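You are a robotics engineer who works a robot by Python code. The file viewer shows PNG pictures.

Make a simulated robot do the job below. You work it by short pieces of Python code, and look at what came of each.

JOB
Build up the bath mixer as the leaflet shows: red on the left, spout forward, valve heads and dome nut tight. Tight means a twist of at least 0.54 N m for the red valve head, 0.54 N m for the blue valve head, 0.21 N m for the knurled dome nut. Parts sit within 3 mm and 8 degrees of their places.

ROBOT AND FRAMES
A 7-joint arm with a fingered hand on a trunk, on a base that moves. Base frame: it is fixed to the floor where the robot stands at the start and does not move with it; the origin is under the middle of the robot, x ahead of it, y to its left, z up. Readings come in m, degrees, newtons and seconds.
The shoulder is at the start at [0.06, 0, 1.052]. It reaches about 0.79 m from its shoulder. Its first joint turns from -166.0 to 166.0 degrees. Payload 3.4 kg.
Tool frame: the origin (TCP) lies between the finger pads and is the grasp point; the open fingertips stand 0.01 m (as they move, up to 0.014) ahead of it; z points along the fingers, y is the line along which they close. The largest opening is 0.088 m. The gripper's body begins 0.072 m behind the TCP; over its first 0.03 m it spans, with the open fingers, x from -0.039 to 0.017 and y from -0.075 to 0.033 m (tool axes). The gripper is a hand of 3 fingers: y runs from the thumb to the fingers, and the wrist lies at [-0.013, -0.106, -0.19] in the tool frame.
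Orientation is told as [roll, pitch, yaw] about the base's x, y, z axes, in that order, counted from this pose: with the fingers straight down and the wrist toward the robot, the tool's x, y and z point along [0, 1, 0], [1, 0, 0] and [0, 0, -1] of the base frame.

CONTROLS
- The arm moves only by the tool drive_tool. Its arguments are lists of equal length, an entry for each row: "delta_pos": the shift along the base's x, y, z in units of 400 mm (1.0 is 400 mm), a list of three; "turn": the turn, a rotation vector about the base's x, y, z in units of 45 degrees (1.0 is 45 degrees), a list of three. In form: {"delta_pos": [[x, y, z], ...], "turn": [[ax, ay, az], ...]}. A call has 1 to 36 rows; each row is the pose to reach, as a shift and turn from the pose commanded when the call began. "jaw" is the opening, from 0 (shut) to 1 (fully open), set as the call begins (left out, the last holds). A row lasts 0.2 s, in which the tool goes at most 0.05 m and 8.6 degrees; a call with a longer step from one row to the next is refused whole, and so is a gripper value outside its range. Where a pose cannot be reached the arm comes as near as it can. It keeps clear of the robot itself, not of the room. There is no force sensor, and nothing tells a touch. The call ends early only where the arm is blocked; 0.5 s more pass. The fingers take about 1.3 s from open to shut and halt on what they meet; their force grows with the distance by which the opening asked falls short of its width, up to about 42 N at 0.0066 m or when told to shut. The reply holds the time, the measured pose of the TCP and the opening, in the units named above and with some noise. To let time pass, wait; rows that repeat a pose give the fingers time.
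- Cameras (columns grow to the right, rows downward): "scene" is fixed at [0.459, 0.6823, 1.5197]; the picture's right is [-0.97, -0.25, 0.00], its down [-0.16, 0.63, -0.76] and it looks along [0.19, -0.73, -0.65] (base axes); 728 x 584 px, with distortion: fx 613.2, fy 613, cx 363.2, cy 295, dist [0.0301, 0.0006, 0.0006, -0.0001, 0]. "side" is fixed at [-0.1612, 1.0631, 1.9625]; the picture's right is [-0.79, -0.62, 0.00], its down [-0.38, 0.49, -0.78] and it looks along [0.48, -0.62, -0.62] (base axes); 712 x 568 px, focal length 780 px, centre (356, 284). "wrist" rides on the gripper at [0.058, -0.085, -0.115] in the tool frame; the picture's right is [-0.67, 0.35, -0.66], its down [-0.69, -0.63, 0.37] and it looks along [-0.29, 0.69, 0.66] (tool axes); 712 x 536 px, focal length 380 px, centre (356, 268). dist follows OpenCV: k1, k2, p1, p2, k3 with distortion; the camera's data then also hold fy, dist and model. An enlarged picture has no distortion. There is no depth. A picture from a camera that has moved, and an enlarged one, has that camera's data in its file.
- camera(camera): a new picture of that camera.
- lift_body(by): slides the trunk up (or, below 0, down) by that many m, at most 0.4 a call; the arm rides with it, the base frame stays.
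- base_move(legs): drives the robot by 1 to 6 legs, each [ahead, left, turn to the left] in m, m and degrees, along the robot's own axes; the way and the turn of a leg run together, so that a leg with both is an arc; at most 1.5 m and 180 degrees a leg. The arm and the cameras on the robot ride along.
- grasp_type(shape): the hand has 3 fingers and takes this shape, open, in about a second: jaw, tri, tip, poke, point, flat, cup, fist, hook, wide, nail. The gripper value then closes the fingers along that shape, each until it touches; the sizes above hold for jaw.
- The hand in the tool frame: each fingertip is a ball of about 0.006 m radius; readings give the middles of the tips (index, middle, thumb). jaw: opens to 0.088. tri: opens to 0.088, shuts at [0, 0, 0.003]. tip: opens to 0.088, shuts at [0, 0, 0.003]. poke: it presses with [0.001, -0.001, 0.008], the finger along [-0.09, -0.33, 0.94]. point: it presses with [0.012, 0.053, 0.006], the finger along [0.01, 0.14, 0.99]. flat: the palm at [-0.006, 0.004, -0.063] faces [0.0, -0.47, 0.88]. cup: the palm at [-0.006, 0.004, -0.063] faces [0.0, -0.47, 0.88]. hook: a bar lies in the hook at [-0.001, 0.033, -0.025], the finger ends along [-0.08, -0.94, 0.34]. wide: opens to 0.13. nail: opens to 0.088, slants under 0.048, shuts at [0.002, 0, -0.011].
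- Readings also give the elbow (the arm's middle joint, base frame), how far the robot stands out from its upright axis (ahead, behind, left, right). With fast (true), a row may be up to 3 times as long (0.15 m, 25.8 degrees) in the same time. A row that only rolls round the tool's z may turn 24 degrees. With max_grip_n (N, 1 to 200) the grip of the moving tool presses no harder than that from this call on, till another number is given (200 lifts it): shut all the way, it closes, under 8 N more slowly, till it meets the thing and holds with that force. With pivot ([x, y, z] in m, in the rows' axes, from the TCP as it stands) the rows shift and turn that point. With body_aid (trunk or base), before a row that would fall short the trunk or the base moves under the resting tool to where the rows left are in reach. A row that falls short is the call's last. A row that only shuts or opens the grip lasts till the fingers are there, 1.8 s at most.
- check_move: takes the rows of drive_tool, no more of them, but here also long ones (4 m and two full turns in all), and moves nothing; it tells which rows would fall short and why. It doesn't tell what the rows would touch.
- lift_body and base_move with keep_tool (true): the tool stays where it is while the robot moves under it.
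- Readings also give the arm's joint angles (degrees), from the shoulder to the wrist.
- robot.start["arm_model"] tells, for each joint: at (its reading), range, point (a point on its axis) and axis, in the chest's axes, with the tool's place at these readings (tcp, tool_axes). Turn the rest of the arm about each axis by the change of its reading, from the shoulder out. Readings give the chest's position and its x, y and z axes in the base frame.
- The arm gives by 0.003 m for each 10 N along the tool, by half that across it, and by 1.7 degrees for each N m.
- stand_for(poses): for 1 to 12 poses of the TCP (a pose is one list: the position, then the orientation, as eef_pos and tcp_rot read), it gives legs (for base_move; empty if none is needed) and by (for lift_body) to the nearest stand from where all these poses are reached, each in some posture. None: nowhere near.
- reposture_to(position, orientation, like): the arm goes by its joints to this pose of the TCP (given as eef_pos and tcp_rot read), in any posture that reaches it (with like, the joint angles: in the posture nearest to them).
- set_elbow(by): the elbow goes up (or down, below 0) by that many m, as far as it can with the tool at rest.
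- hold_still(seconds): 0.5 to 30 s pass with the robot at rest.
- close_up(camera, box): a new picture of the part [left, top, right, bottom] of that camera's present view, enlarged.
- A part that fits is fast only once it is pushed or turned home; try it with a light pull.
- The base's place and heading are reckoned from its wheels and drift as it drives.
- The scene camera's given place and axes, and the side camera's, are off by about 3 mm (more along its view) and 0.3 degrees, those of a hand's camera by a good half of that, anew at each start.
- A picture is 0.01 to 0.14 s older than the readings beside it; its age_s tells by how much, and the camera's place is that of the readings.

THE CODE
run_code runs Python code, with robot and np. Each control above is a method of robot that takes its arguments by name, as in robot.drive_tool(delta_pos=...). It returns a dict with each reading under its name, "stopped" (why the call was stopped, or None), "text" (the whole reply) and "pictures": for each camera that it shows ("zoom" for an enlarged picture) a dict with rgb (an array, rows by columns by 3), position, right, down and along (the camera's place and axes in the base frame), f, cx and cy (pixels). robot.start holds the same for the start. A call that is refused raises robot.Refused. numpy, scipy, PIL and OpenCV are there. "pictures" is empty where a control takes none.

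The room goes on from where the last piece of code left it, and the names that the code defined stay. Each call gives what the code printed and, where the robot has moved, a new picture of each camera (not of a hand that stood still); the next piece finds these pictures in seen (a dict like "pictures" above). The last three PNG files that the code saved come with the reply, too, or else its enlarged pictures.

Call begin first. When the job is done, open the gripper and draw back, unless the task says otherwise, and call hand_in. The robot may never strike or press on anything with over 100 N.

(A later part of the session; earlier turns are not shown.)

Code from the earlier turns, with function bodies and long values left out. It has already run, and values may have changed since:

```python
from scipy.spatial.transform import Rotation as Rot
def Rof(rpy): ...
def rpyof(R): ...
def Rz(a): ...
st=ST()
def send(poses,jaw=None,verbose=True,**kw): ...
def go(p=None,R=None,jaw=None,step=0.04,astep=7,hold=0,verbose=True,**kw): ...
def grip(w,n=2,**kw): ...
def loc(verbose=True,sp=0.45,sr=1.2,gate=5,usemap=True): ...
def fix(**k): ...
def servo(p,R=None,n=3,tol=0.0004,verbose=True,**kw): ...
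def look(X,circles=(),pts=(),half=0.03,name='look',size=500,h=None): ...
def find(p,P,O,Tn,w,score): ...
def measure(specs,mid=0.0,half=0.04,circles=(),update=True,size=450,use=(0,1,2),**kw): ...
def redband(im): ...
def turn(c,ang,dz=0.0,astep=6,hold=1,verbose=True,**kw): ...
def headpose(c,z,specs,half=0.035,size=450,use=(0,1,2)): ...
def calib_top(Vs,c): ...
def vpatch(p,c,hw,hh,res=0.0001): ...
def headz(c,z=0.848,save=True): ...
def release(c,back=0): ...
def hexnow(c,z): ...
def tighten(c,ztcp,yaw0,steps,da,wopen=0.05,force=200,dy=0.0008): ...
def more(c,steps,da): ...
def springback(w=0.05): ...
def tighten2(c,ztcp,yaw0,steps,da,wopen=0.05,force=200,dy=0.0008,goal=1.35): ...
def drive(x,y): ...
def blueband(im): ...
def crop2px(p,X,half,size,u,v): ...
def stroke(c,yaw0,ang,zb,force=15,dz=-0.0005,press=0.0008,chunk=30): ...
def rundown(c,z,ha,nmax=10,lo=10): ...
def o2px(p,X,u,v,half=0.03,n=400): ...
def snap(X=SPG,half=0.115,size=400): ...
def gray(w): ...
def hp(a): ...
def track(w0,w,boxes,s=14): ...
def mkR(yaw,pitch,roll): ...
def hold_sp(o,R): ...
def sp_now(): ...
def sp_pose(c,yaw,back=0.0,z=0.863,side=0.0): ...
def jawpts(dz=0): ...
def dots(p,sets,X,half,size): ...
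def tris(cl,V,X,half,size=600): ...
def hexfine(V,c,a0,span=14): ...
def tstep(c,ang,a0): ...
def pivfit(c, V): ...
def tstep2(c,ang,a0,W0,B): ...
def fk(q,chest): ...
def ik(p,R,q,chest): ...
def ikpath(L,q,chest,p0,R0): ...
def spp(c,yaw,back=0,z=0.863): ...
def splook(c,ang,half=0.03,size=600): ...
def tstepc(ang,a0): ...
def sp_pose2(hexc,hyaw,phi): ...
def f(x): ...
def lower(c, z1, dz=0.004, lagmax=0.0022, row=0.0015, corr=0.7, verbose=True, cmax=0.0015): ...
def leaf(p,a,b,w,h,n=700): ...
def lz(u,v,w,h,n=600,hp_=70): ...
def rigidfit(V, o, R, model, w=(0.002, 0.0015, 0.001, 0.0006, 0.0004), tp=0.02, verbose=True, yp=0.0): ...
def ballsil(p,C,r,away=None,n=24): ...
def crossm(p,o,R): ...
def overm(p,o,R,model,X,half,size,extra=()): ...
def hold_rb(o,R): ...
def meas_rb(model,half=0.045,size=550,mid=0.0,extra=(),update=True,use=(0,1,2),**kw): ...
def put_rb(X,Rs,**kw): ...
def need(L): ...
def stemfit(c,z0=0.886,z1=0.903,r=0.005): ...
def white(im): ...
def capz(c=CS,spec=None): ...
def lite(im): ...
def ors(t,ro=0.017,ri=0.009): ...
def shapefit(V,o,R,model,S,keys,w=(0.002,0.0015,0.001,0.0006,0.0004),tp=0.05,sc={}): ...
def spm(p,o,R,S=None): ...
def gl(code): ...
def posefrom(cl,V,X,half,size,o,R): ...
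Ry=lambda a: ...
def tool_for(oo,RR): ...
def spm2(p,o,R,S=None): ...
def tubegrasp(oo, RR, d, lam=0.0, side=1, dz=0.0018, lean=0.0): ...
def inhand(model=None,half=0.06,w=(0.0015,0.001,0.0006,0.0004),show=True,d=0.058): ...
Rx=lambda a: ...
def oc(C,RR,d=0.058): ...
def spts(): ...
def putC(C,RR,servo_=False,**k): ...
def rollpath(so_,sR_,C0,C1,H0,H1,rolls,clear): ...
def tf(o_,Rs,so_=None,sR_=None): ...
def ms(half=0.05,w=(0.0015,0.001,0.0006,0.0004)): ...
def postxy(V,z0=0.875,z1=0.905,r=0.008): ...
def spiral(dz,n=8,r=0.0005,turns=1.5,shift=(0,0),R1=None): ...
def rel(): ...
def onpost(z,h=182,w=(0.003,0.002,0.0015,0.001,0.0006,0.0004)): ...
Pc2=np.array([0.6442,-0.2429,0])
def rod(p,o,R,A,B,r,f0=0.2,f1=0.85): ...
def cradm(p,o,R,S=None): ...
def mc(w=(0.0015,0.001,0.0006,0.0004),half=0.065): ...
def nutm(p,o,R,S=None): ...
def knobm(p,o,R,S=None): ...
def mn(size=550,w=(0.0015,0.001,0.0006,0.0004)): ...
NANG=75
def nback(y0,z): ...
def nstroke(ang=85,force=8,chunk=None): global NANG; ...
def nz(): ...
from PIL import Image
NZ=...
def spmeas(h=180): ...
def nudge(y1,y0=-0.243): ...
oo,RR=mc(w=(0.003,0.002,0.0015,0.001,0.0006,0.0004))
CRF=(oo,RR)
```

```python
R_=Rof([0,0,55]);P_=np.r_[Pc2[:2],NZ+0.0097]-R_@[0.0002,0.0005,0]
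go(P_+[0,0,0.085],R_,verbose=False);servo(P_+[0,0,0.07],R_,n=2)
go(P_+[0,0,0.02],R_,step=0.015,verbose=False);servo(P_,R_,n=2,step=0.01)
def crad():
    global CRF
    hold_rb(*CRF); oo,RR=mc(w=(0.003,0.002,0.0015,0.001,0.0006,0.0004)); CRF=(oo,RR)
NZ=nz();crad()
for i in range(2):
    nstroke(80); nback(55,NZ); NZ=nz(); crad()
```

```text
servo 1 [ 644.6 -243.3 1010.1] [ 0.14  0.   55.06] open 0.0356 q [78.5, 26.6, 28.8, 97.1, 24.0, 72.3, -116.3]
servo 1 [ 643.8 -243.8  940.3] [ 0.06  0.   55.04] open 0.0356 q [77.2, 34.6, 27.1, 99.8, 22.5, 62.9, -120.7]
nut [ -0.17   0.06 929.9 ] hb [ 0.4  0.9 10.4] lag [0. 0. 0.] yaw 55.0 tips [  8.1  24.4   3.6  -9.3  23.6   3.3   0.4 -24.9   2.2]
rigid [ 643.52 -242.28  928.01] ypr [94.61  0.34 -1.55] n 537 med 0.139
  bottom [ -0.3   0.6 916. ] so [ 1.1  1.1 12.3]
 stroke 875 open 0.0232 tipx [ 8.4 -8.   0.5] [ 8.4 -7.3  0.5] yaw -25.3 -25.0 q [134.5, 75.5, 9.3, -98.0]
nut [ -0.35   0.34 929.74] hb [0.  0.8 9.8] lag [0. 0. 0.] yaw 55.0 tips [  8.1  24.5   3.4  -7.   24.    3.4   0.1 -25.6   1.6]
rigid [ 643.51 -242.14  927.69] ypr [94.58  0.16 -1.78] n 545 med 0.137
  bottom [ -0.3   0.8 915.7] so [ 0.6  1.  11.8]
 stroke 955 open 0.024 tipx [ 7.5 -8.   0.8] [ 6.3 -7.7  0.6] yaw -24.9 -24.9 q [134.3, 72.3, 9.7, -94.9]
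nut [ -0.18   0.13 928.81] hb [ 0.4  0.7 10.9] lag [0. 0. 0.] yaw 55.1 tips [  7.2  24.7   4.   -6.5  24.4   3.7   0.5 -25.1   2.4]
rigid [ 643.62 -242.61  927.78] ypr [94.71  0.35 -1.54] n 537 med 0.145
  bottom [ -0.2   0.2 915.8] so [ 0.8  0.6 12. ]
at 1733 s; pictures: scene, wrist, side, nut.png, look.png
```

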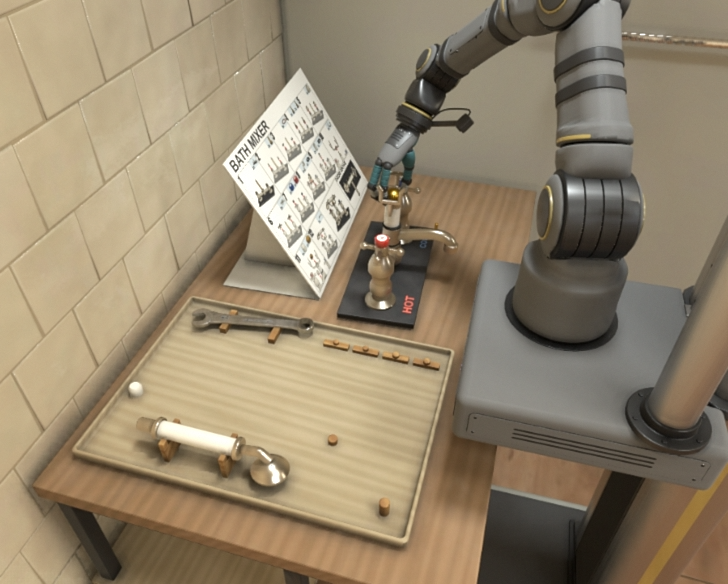

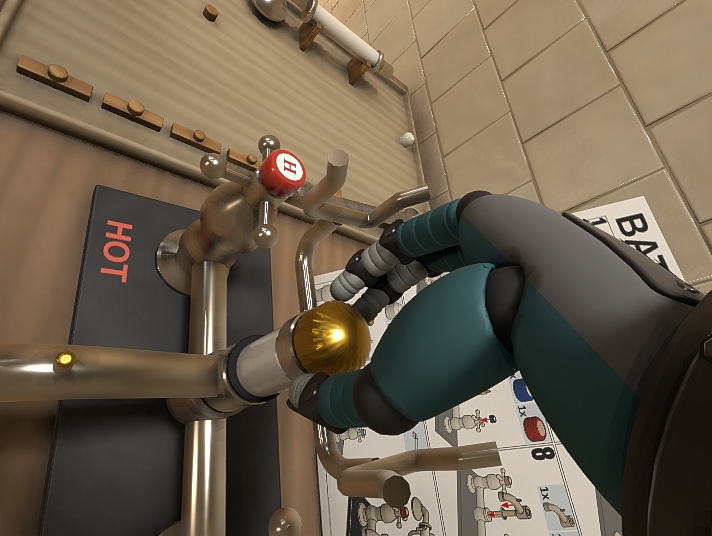

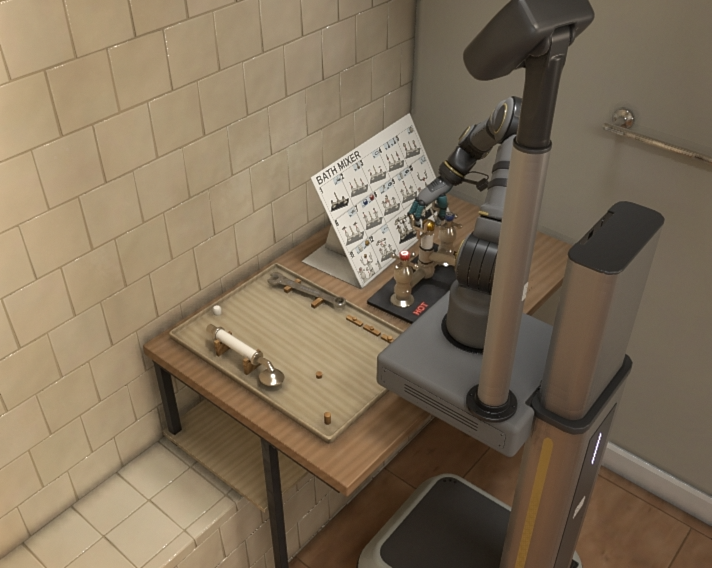

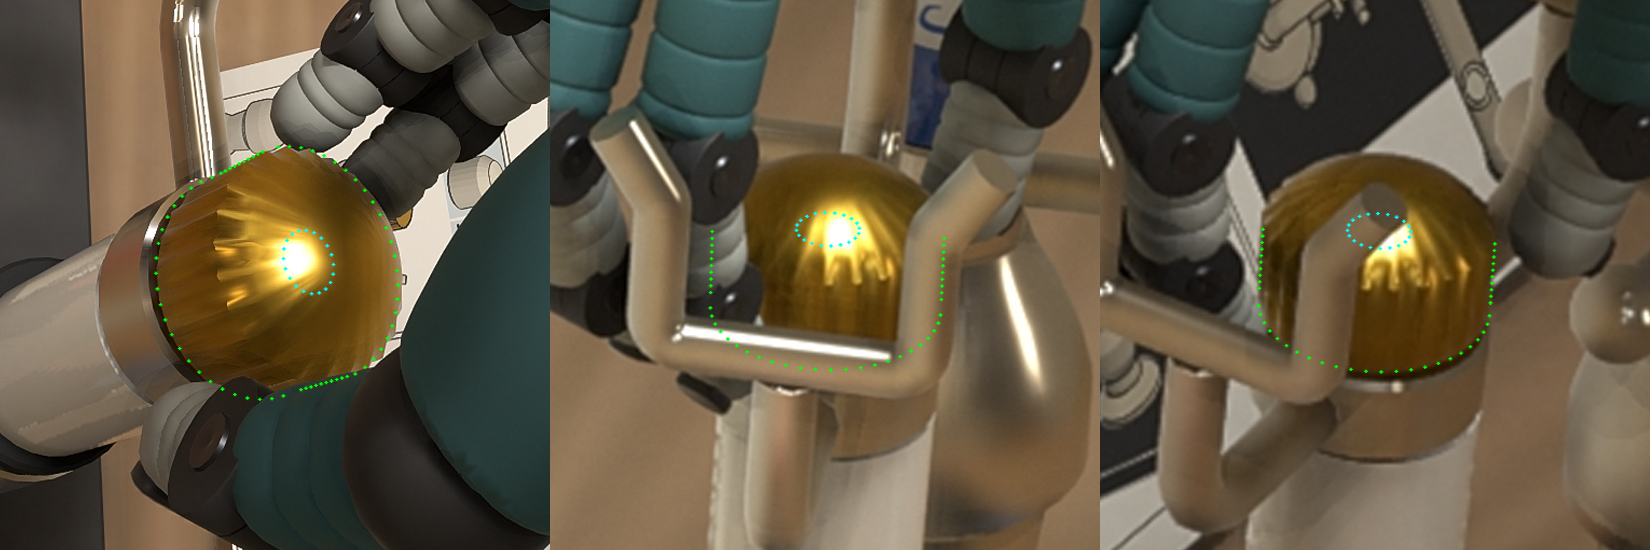

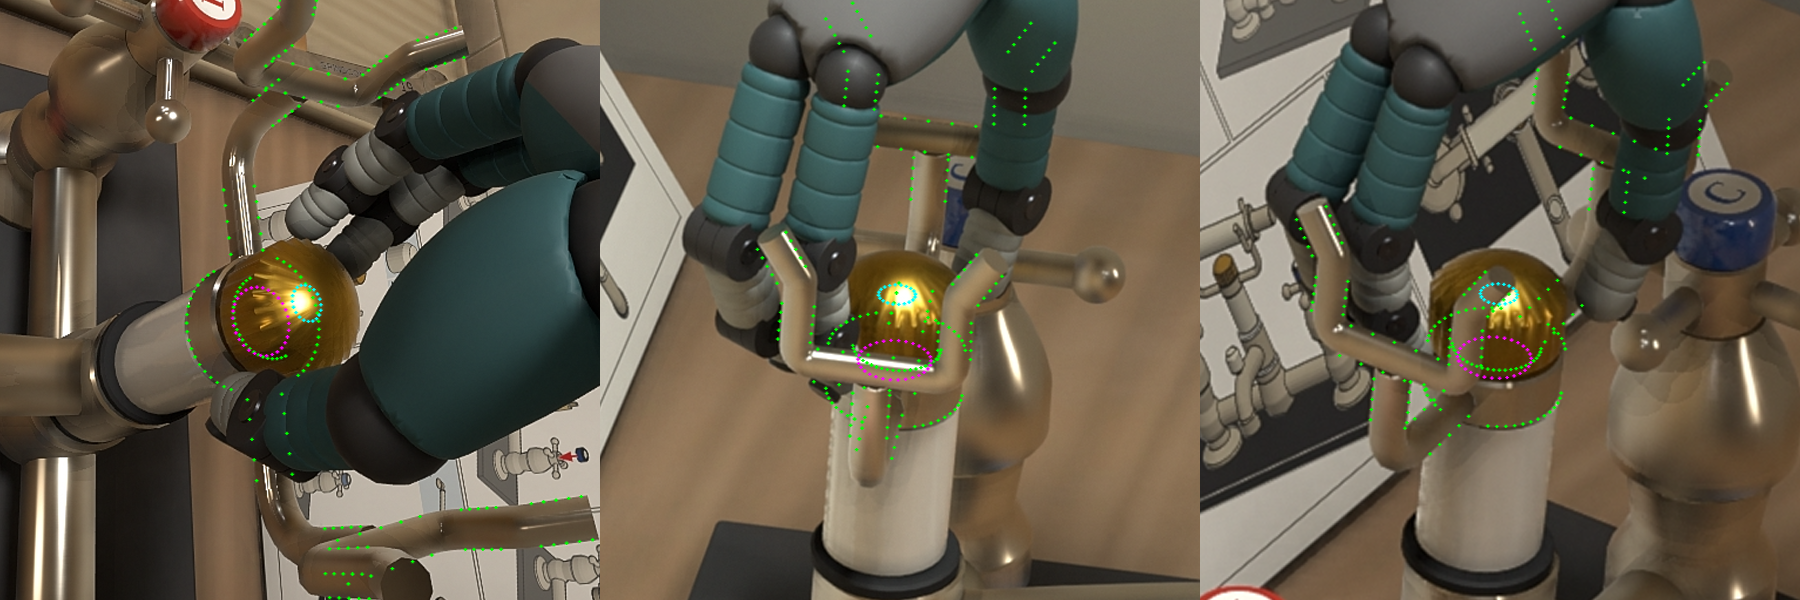

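```python
def cq():
    global CRF
    loc(verbose=False)
    import io,contextlib
    with contextlib.redirect_stdout(io.StringIO()): crad()
    e=Rot.from_matrix(CRF[1]).as_euler('ZYX',degrees=True);return e,CRF[0][2]
def cstroke(n=4,da=20,force=8,hmin=91.0):
    global NANG
    r=grip(0.019,n=2,max_grip_n=force);go(st.p-[0,0,0.0003],verbose=False)
    for i in range(n):
        r=turn(Pc2,-da,-0.00007*da/20,astep=5,verbose=False);NANG+=da
        e,z=cq();t=np.array(r['fingertips'])
        print(NANG,'cr',np.round(e,1),round(z*1e3,1),'lag %.2f'%(r['tcp_rot'][2]-rpyof(st.R)[2]),'tipx',np.round(t[:,0]*1e3,1),'open',r['opening'])
        if e[0]<hmin: print('dragged');return False
    return True
NZ=0.9292
if cstroke(): 
    nback(55,NZ); NZ=nz()
```

```text
975 cr [94.8  0.1 -1.6] 927.8 lag -0.06 tipx [ 8.1 -6.9 -0.4] open 0.024
995 cr [94.9 -0.4 -1.7] 928.0 lag -0.16 tipx [ 8.1 -6.9 -0.4] open 0.024
1015 cr [94.8 -1.  -1.9] 927.1 lag -0.16 tipx [ 8.1 -6.9 -0.4] open 0.0235
1035 cr [94.2 -0.4 -1.7] 928.3 lag -0.16 tipx [ 8.1 -6.9 -0.4] open 0.0225
nut [ -0.36   0.27 927.98] hb [ 1.1  0.1 10.7] lag [0. 0. 0.] yaw 55.2 tips [  7.7  23.4   4.5  -6.2  24.4   3.9  -1.  -24.9   3.1]
at 1744 s; pictures: scene, wrist, side, look.png, nut.png
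```

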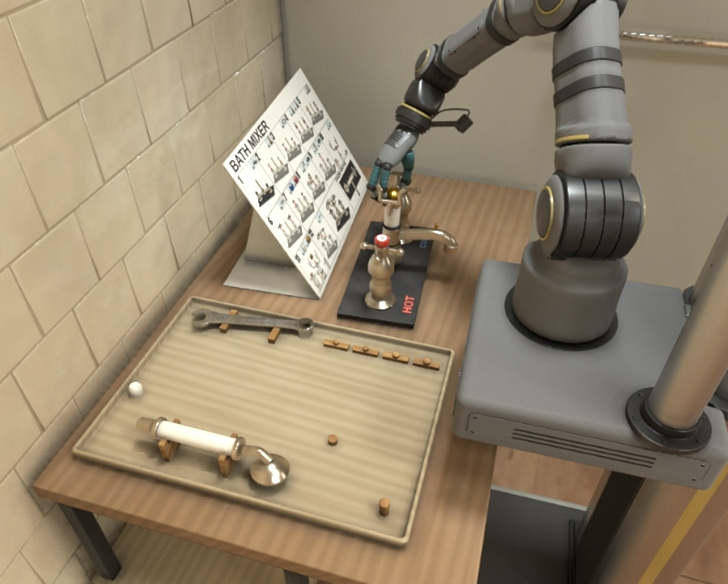

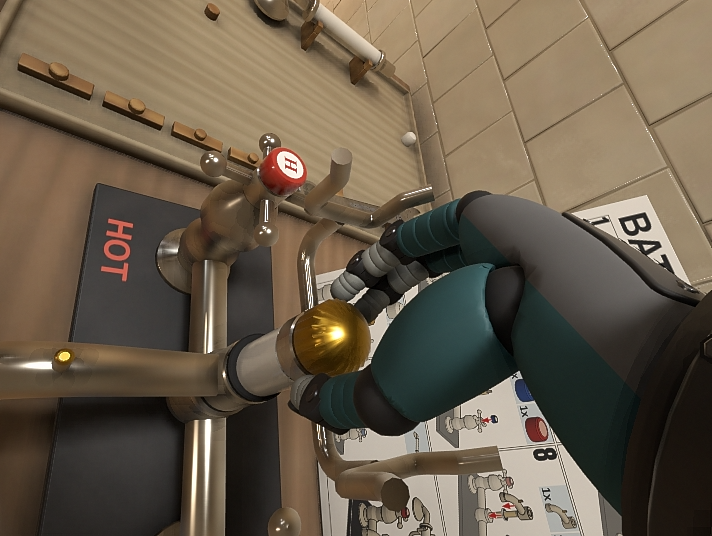

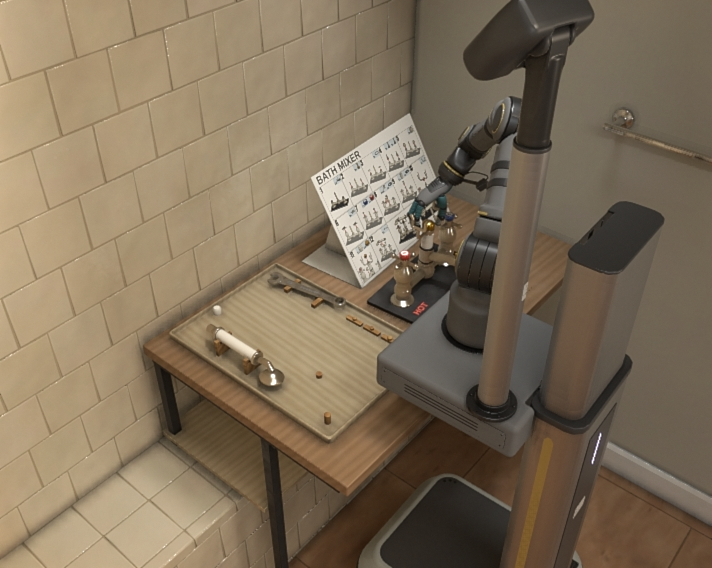

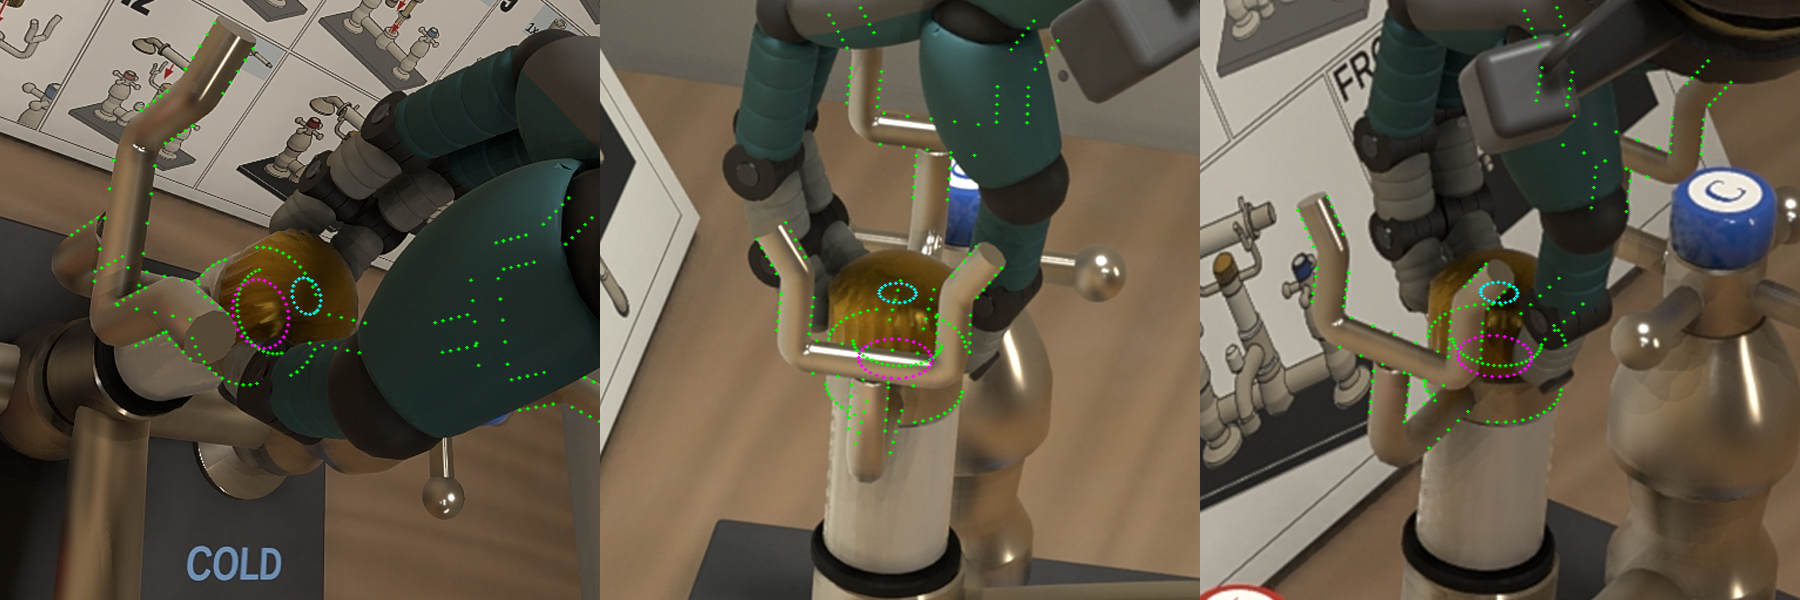

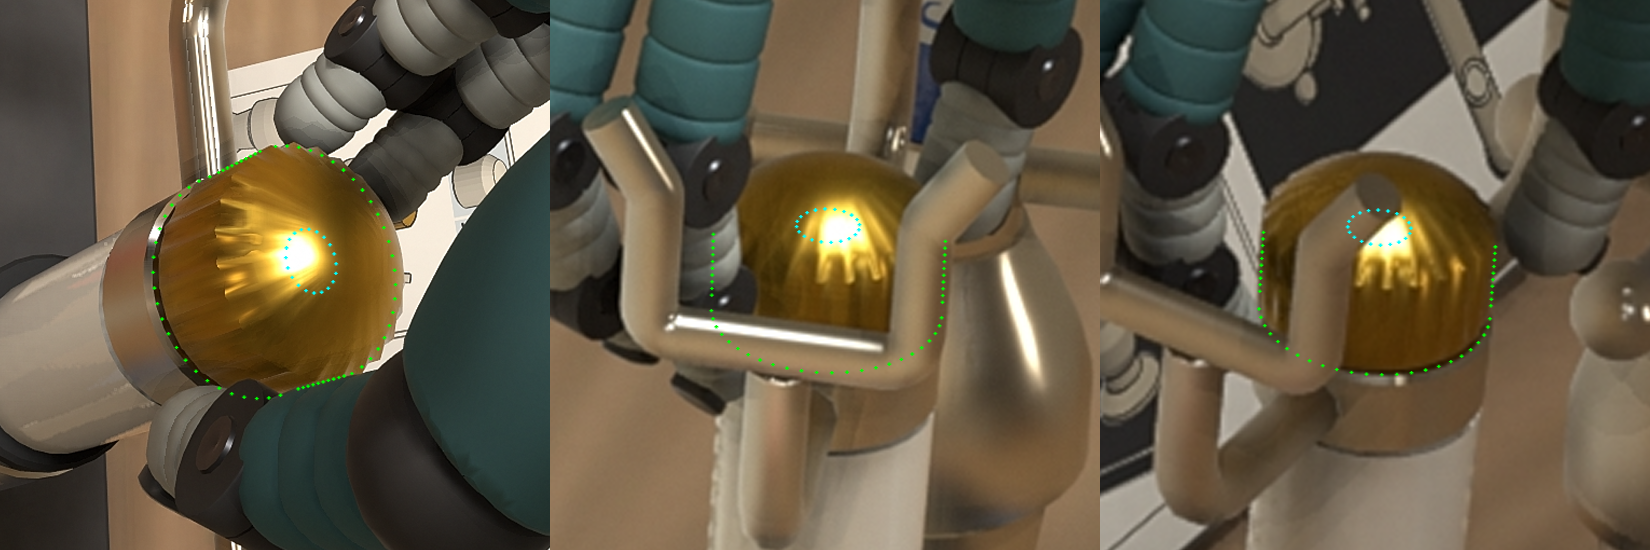

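```python
NZ=0.9286
print(cq())
ok=cstroke(n=8,da=10)
if ok:
    nback(55,NZ); nz(); print(cq())
```

```text
(array([93.8066, -0.097 , -1.3375]), np.float64(0.9281616559074359))
1045 cr [92.9 -0.4 -1.3] 928.2 lag -0.06 tipx [ 6.6 -7.  -1.1] open 0.0215
1055 cr [92. -1. -1.] 927.5 lag -0.06 tipx [ 6.6 -7.   0.2] open 0.0211
1065 cr [89.3 -0.5 -1.2] 927.8 lag -0.16 tipx [ 6.6 -6.6  0.2] open 0.0217
dragged
at 1749 s; pictures: scene, wrist, side, look.png
```

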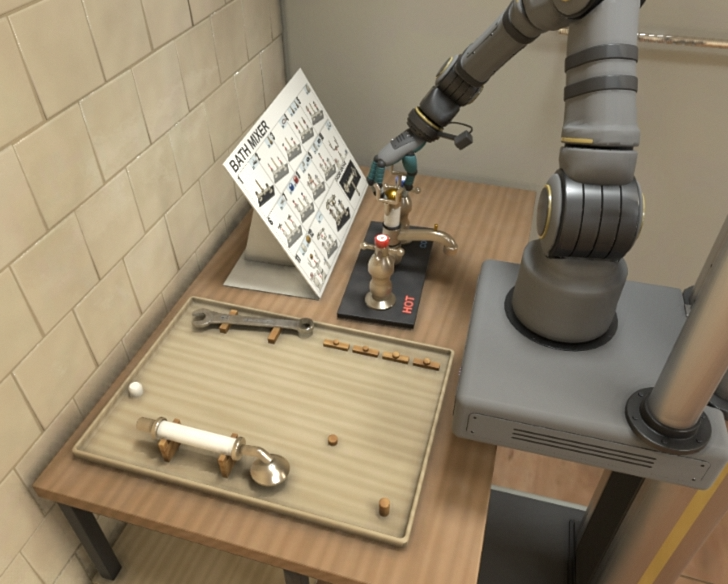

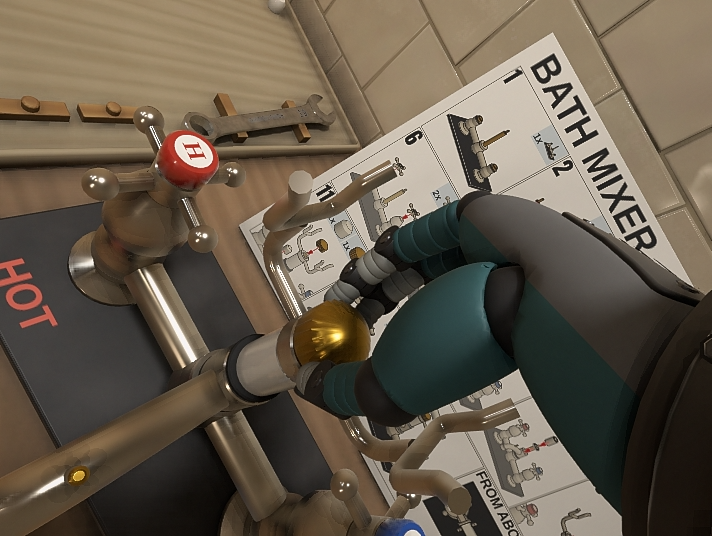

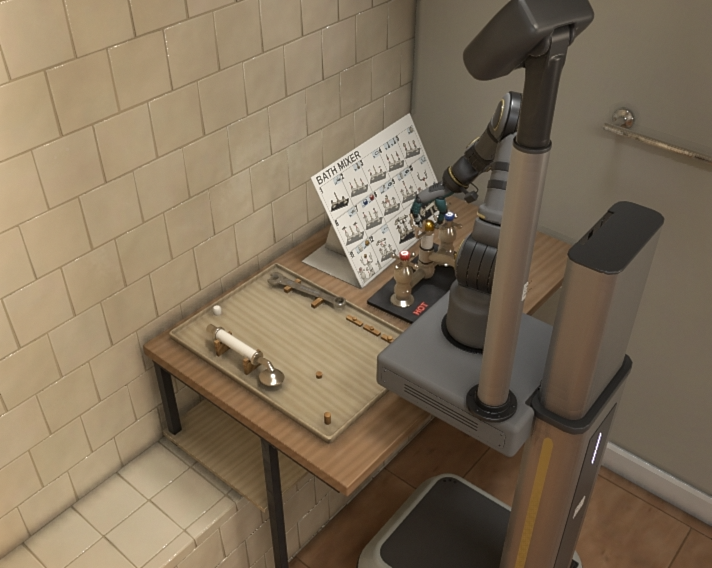

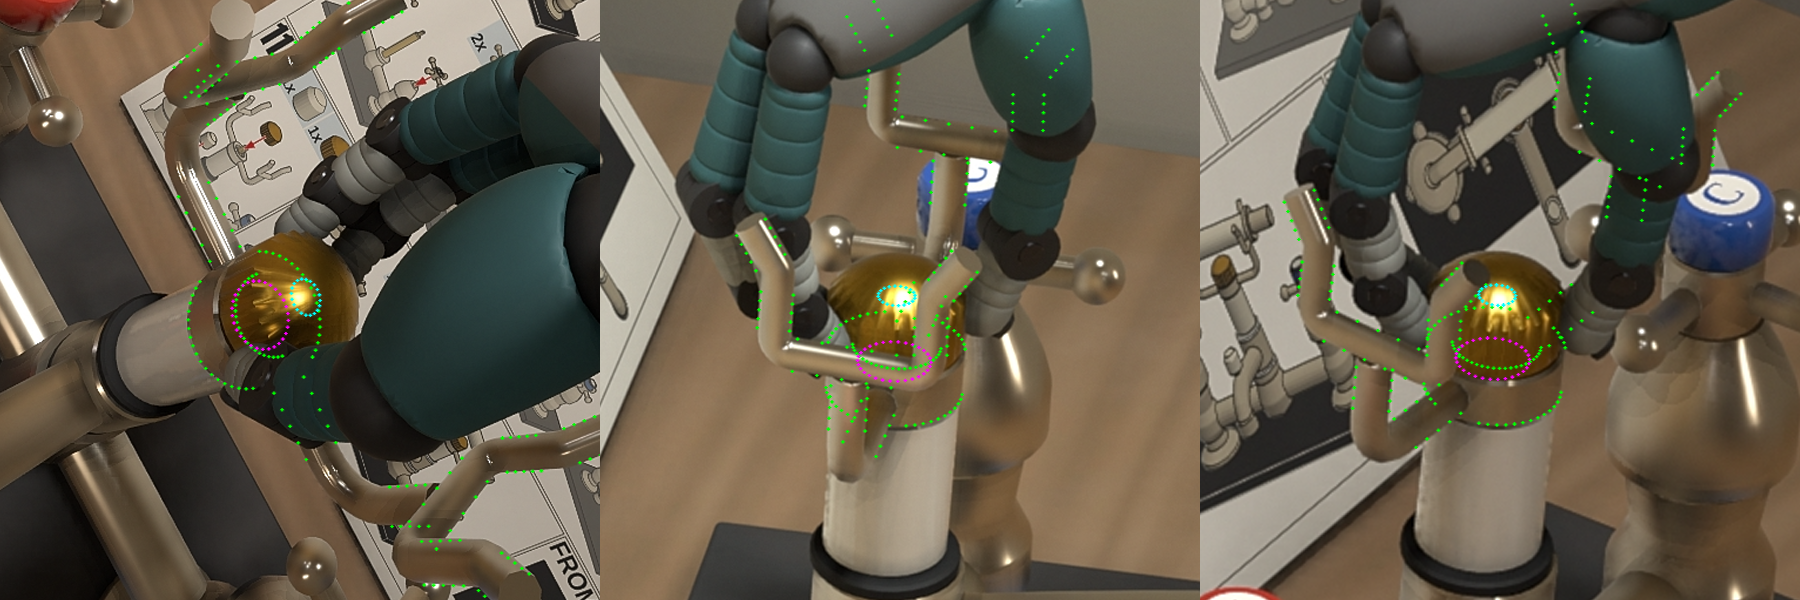

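```python
V=look(Pc2+[0,0,0.928],half=0.022,name='gap',size=600)
grip(0.036,n=2);fix(verbose=False)
print(cq())
go(st.p+[0,0,0.085],step=0.02,verbose=False)
servo([0.58,-0.243,1.02],[0,0,5],n=2); spmeas(181); print(cq())
```

```text
(array([89.1527, -0.5328, -1.4192]), np.float64(0.9278111677128605))
servo 1 [ 579.5 -242.8 1019.5] [0.22 0.27 4.63] open 0.0334 q [87.0, -1.3, 21.0, 127.8, 47.5, 50.9, -100.9]
t 1753.9 o [ 643.7 -243.   872.6] ypr [178.8   2.2   0.1] | C [ -0.1   7.3 158. ] nose-down -11.2 side -77.4 roll -2.4 tips [ 23.7   4.6  23.8   4.4 -25.4   2.5]
pin [ 563.  -241.3  888.8]
(array([89.0974, -0.7094, -1.421 ]), np.float64(0.9276447807268982))
at 1754 s; pictures: scene, wrist, side, gap.png, sp.png, look.png
```

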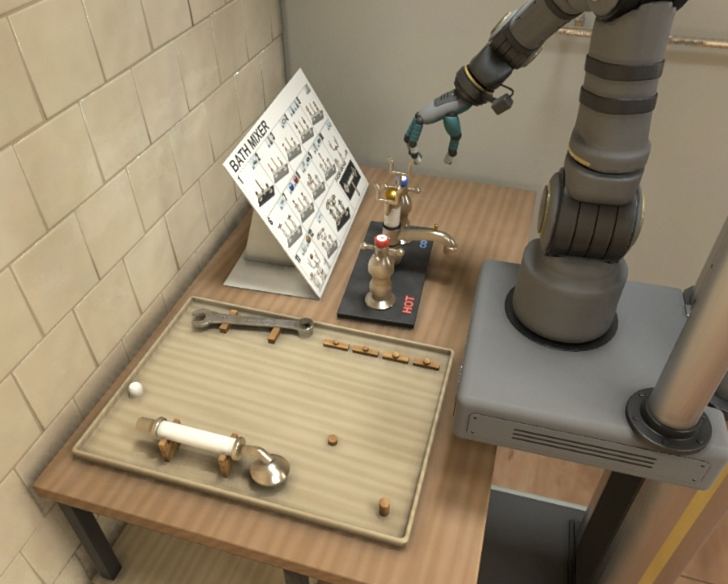

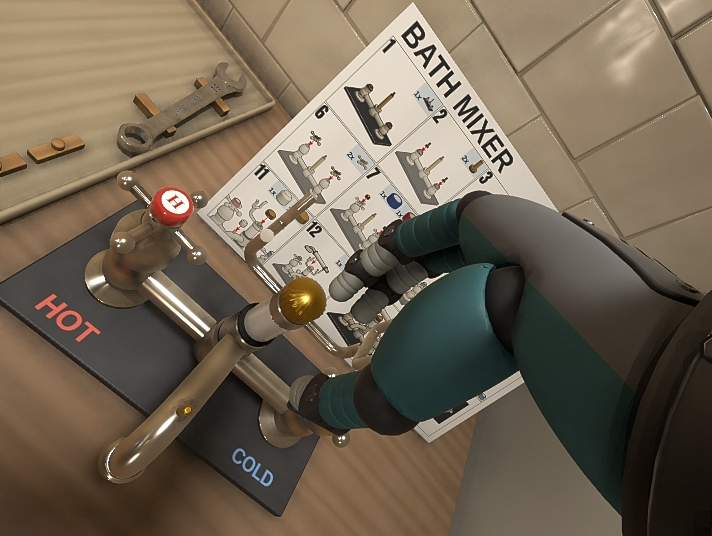

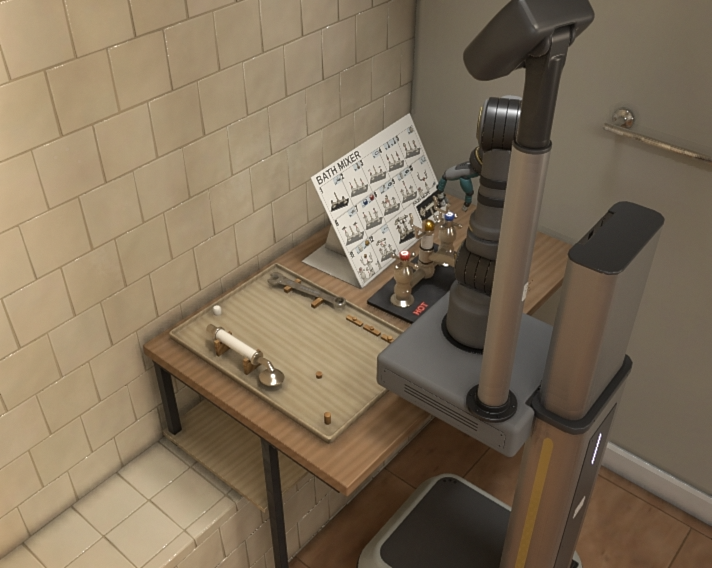

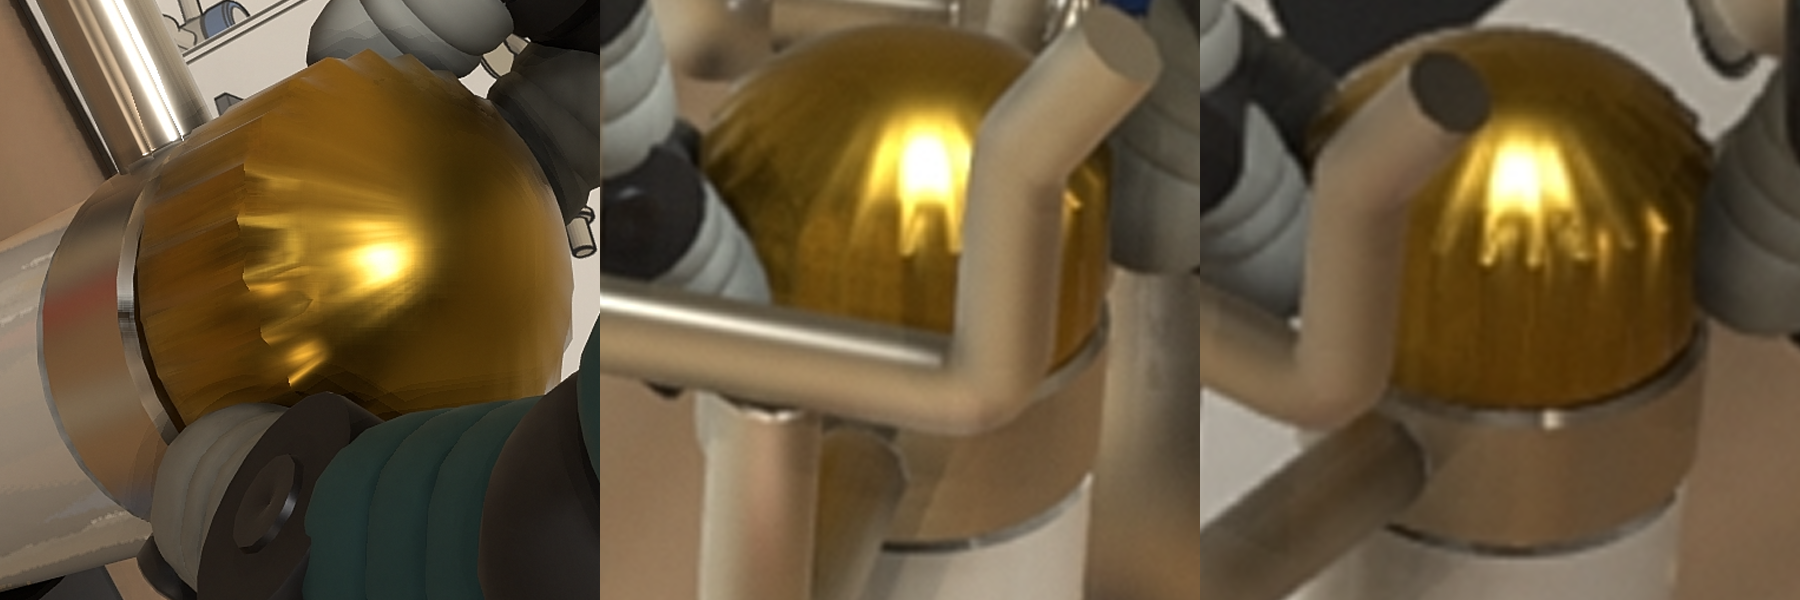

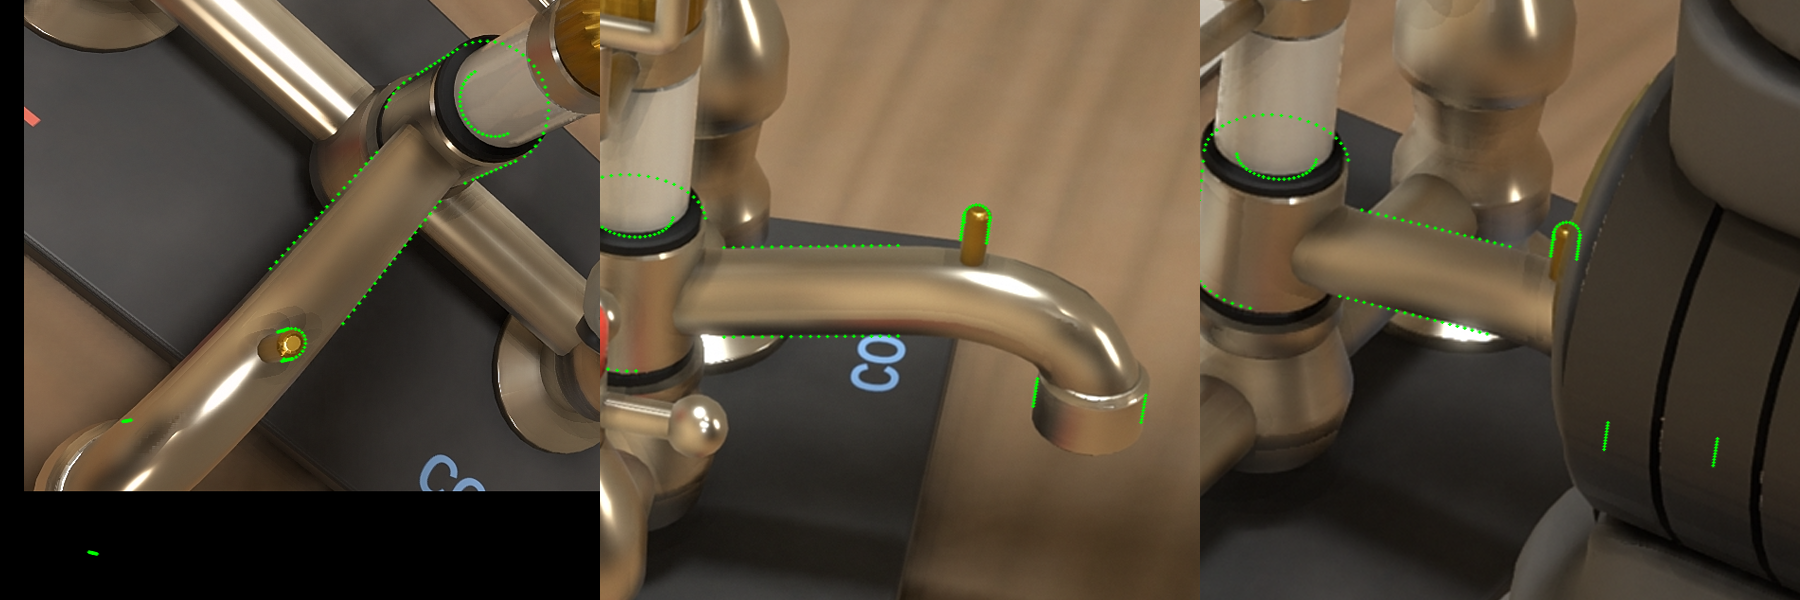

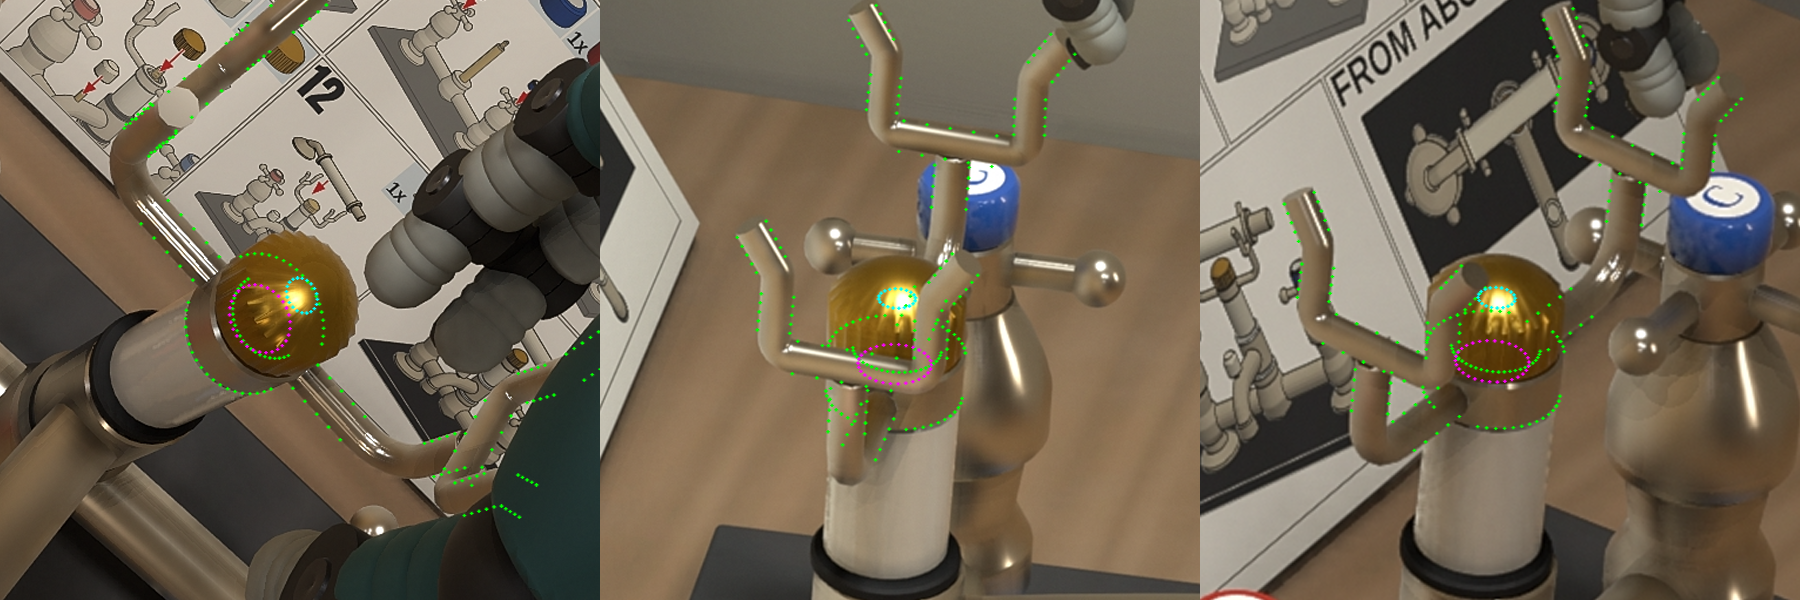

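```python
import io,contextlib
SPF=sp_now() if 0 else (Pc2+[-0.0005,0,0.8726],Rz(178.8)@Ry(2.2))
def sq():
    global SPF
    hold_rb(*SPF)
    with contextlib.redirect_stdout(io.StringIO()):
        oo,RR=inhand(show=False,w=(0.004,0.003,0.002,0.0015,0.001,0.0006,0.0004))
    SPF=(oo,RR);e=Rot.from_matrix(RR).as_euler('ZYX',degrees=True);e[0]%=360;return e,oo[2]
def cq():
    global CRF
    loc(verbose=False)
    hold_rb(*CRF)
    with contextlib.redirect_stdout(io.StringIO()): CRF=mc(w=(0.005,0.004,0.003,0.002,0.0015,0.001,0.0006,0.0004))
    e=Rot.from_matrix(CRF[1]).as_euler('ZYX',degrees=True);return e,CRF[0][2]
def tonut(y0,z=0.9285):
    R_=Rof([0,0,y0]);P_=np.r_[Pc2[:2],z+0.0100]-R_@[0.0002,0.0005,0]
    if st.p[2]>0.99:
        go(P_+[0,0,0.085],R_,verbose=False);servo(P_+[0,0,0.07],R_,n=2,verbose=False)
        go(P_+[0,0,0.02],R_,step=0.015,verbose=False)
    servo(P_,R_,n=2,step=0.01,verbose=False)
def cstroke(n=4,da=10,force=8,hmin=80.0,hmax=110,close=True):
    global NANG
    if close: r=grip(0.019,n=2,max_grip_n=force)
    for i in range(n):
        r=turn(Pc2,-da,-0.00004*da/10,astep=5,verbose=False);NANG+=da
        e,z=cq();s,zs=sq();t=np.array(r['fingertips'])
        print(NANG,'cr',np.round(e,1),round(z*1e3,1),'sp',np.round(s,1),round(zs*1e3,1),'lag %.2f'%(r['tcp_rot'][2]-rpyof(st.R)[2]),'tipx',np.round(t[:,0]*1e3,1),'open',r['opening'])
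        if e[0]<hmin or e[0]>hmax: print('dragged');return False
    return True
tonut(45);print(cq(),sq())
cstroke(n=6,da=8)
```

```text
(array([89.0107, -0.0865, -1.2422]), np.float64(0.9278515101711964)) (array([179.2159,   2.3005,   0.386 ]), np.float64(0.8726239034101954))
1073 cr [87.2 -0.1 -0.9] 928.0 sp [177.9   2.3  -0.1] 873.1 lag 0.09 tipx [ 8.1 -7.1 -0.9] open 0.0227
1081 cr [86.  -0.3 -0.8] 928.3 sp [177.1   1.9  -0.2] 873.3 lag -0.41 tipx [ 8.1 -7.1 -0.9] open 0.0226
1089 cr [85.2 -0.9 -0.8] 927.7 sp [176.5   1.8  -0.6] 873.0 lag -0.31 tipx [ 7.8 -7.4 -0.7] open 0.0214
1097 cr [84.  -1.3 -0.9] 927.4 sp [176.3   2.   -0.3] 872.8 lag -0.21 tipx [ 7.8 -7.6  0.6] open 0.0201
1105 cr [83.7 -0.7 -0.6] 928.0 sp [176.2   1.6   0.3] 872.9 lag -0.41 tipx [ 7.8 -6.3 -0.1] open 0.0218
1113 cr [82.4 -0.7 -0.6] 927.7 sp [175.9   1.8   0.6] 872.8 lag -0.21 tipx [ 7.9 -6.3 -0.7] open 0.0219
at 1766 s; pictures: scene, wrist, side, look.png
```

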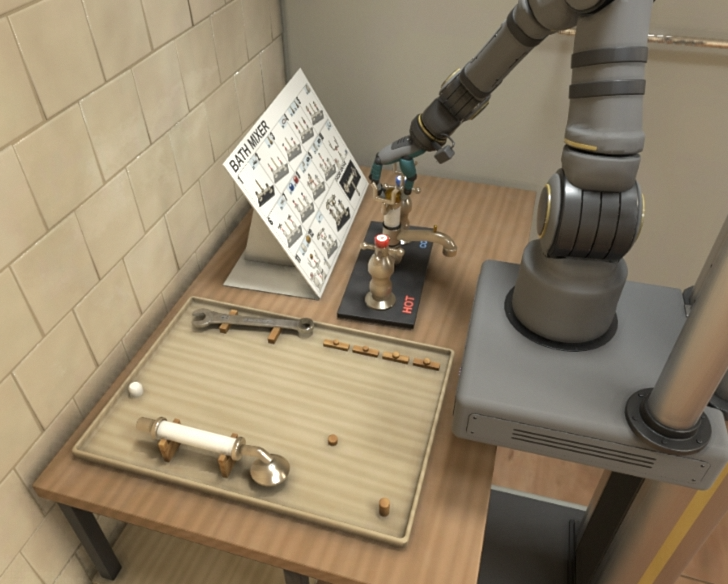

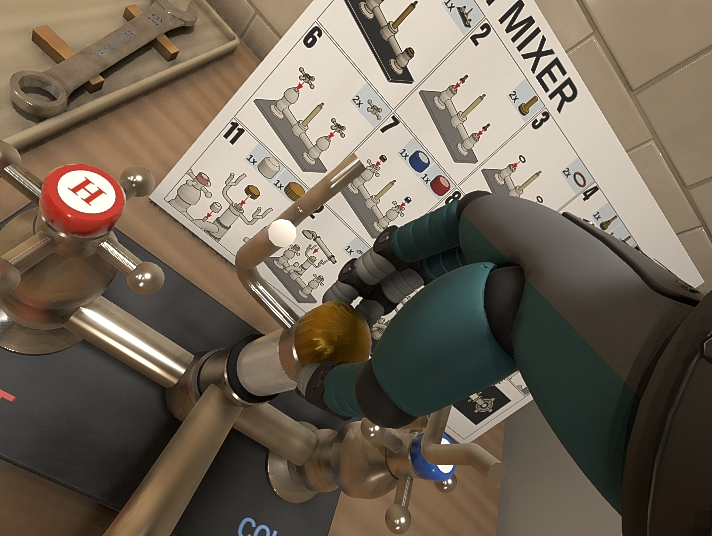

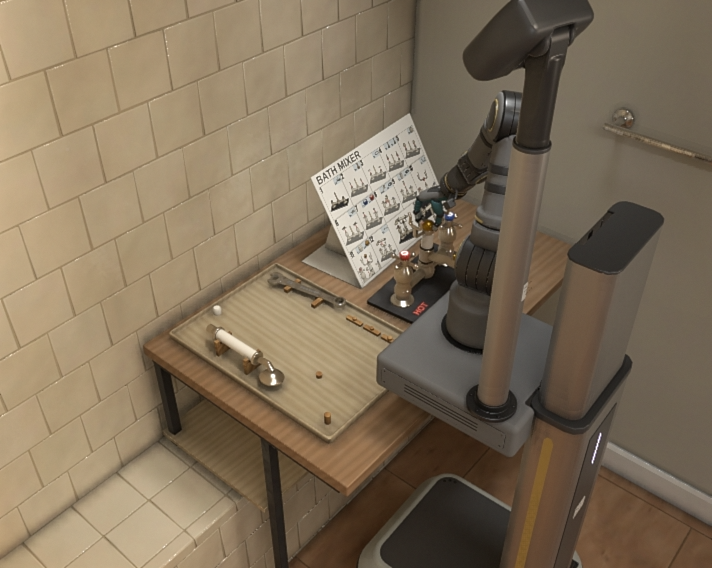

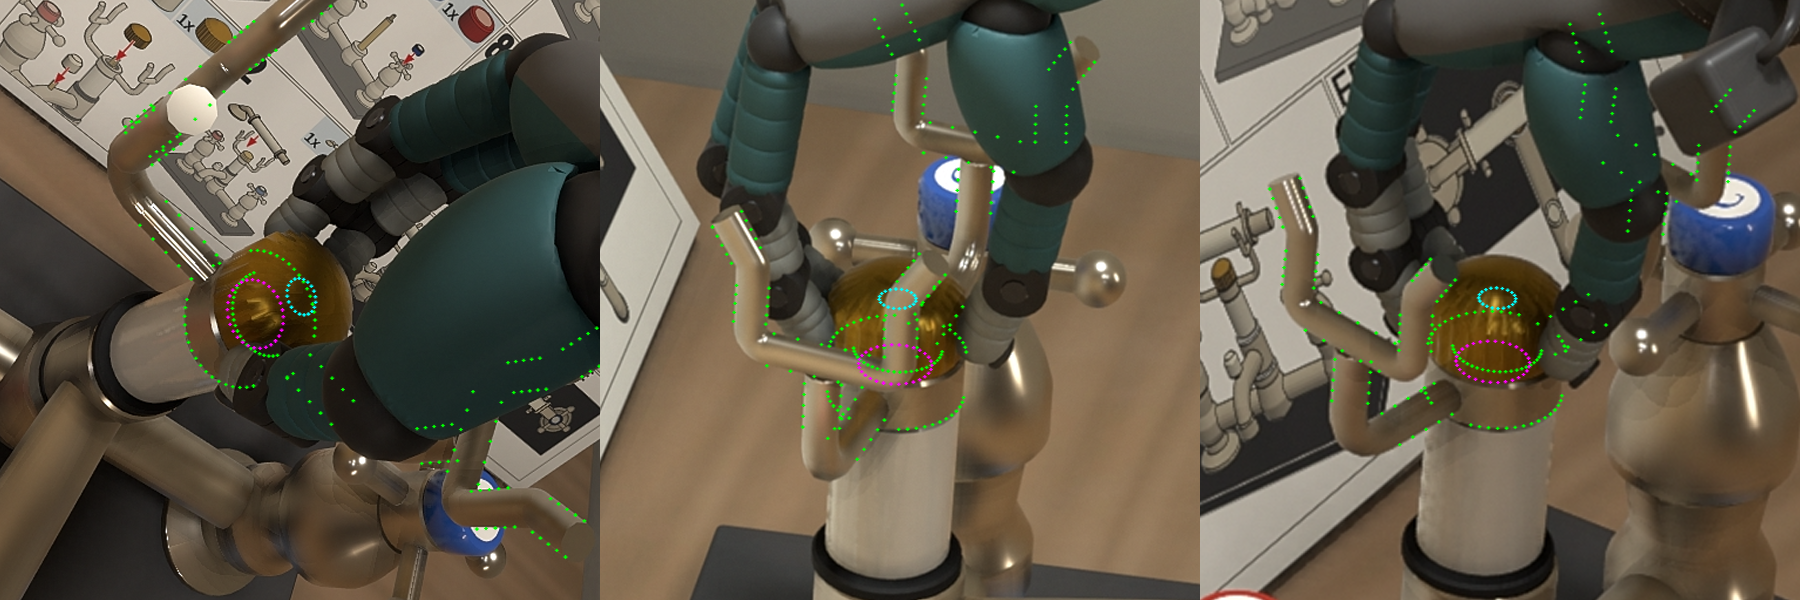

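```python
def rep(r):
    e,z=cq();s,zs=sq();t=np.array(r['fingertips'])
    print(NANG,'t %.1f'%r['time_s'],'cr',np.round(e,1),round(z*1e3,1),'sp',np.round(s,1),round(zs*1e3,1),'yaw %.1f lag %.2f'%(r['tcp_rot'][2],r['tcp_rot'][2]-rpyof(st.R)[2]),'tipx',np.round(t[:,0]*1e3,1),'open',r['opening']);return e[0],s[0]
def roll(ang,per=20,hold=1):
    global NANG
    n=int(np.ceil(abs(ang)/per));P=[(st.p.copy(),st.R@Rz(ang*i/n)) for i in range(1,n+1)]   # tool z is down: + = clockwise from above
    r=send(P+[P[-1]]*hold,verbose=False);NANG+=ang;return r
print(rpyof(st.R),st.p, st.mp)
r=roll(20);rep(r)
grip(0.036,n=2);fix(verbose=False);print(rep(st.last))
turn(Pc2,30,astep=8,verbose=False,hold=0);tonut(40,0.9282);rep(st.last)
grip(0.019,n=2,max_grip_n=8);rep(st.last)
r=roll(60);rep(r)
```

```text
[-0.2181  0.4164 -2.888 ] [ 0.6444 -0.2433  0.938 ] [ 0.6445 -0.2432  0.9381]
1133 t 1766.9 cr [81.6 -0.8 -0.5] 927.8 sp [175.2   1.5   0.6] 872.9 yaw -23.6 lag -0.71 tipx [ 8.4 -6.8  0.6] open 0.0218
1133 t 1768.2 cr [81.3 -0.8 -0.6] 927.6 sp [175.1   1.9  -0.1] 872.9 yaw -23.4 lag -0.04 tipx [ 7.3 -7.   0.1] open 0.0353
(np.float64(81.307189549296), np.float64(175.05482248829313))
1133 t 1771.6 cr [81.2 -0.1 -0.6] 927.6 sp [174.9   1.9  -0.1] 872.6 yaw 40.2 lag -0.02 tipx [ 7.3 -7.   0.1] open 0.0353
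1133 t 1772.7 cr [81.2 -0.5 -0.5] 927.8 sp [175.1   1.9   0.2] 872.7 yaw 40.2 lag -0.02 tipx [ 6.6 -7.1  0.4] open 0.0249
1193 t 1774.1 cr [78.3 -0.6 -0.4] 927.6 sp [173.6   1.4  -0. ] 872.6 yaw -19.9 lag -0.12 tipx [ 7.  -8.5 -0.8] open 0.0241
at 1774 s; pictures: scene, wrist, side, look.png
```

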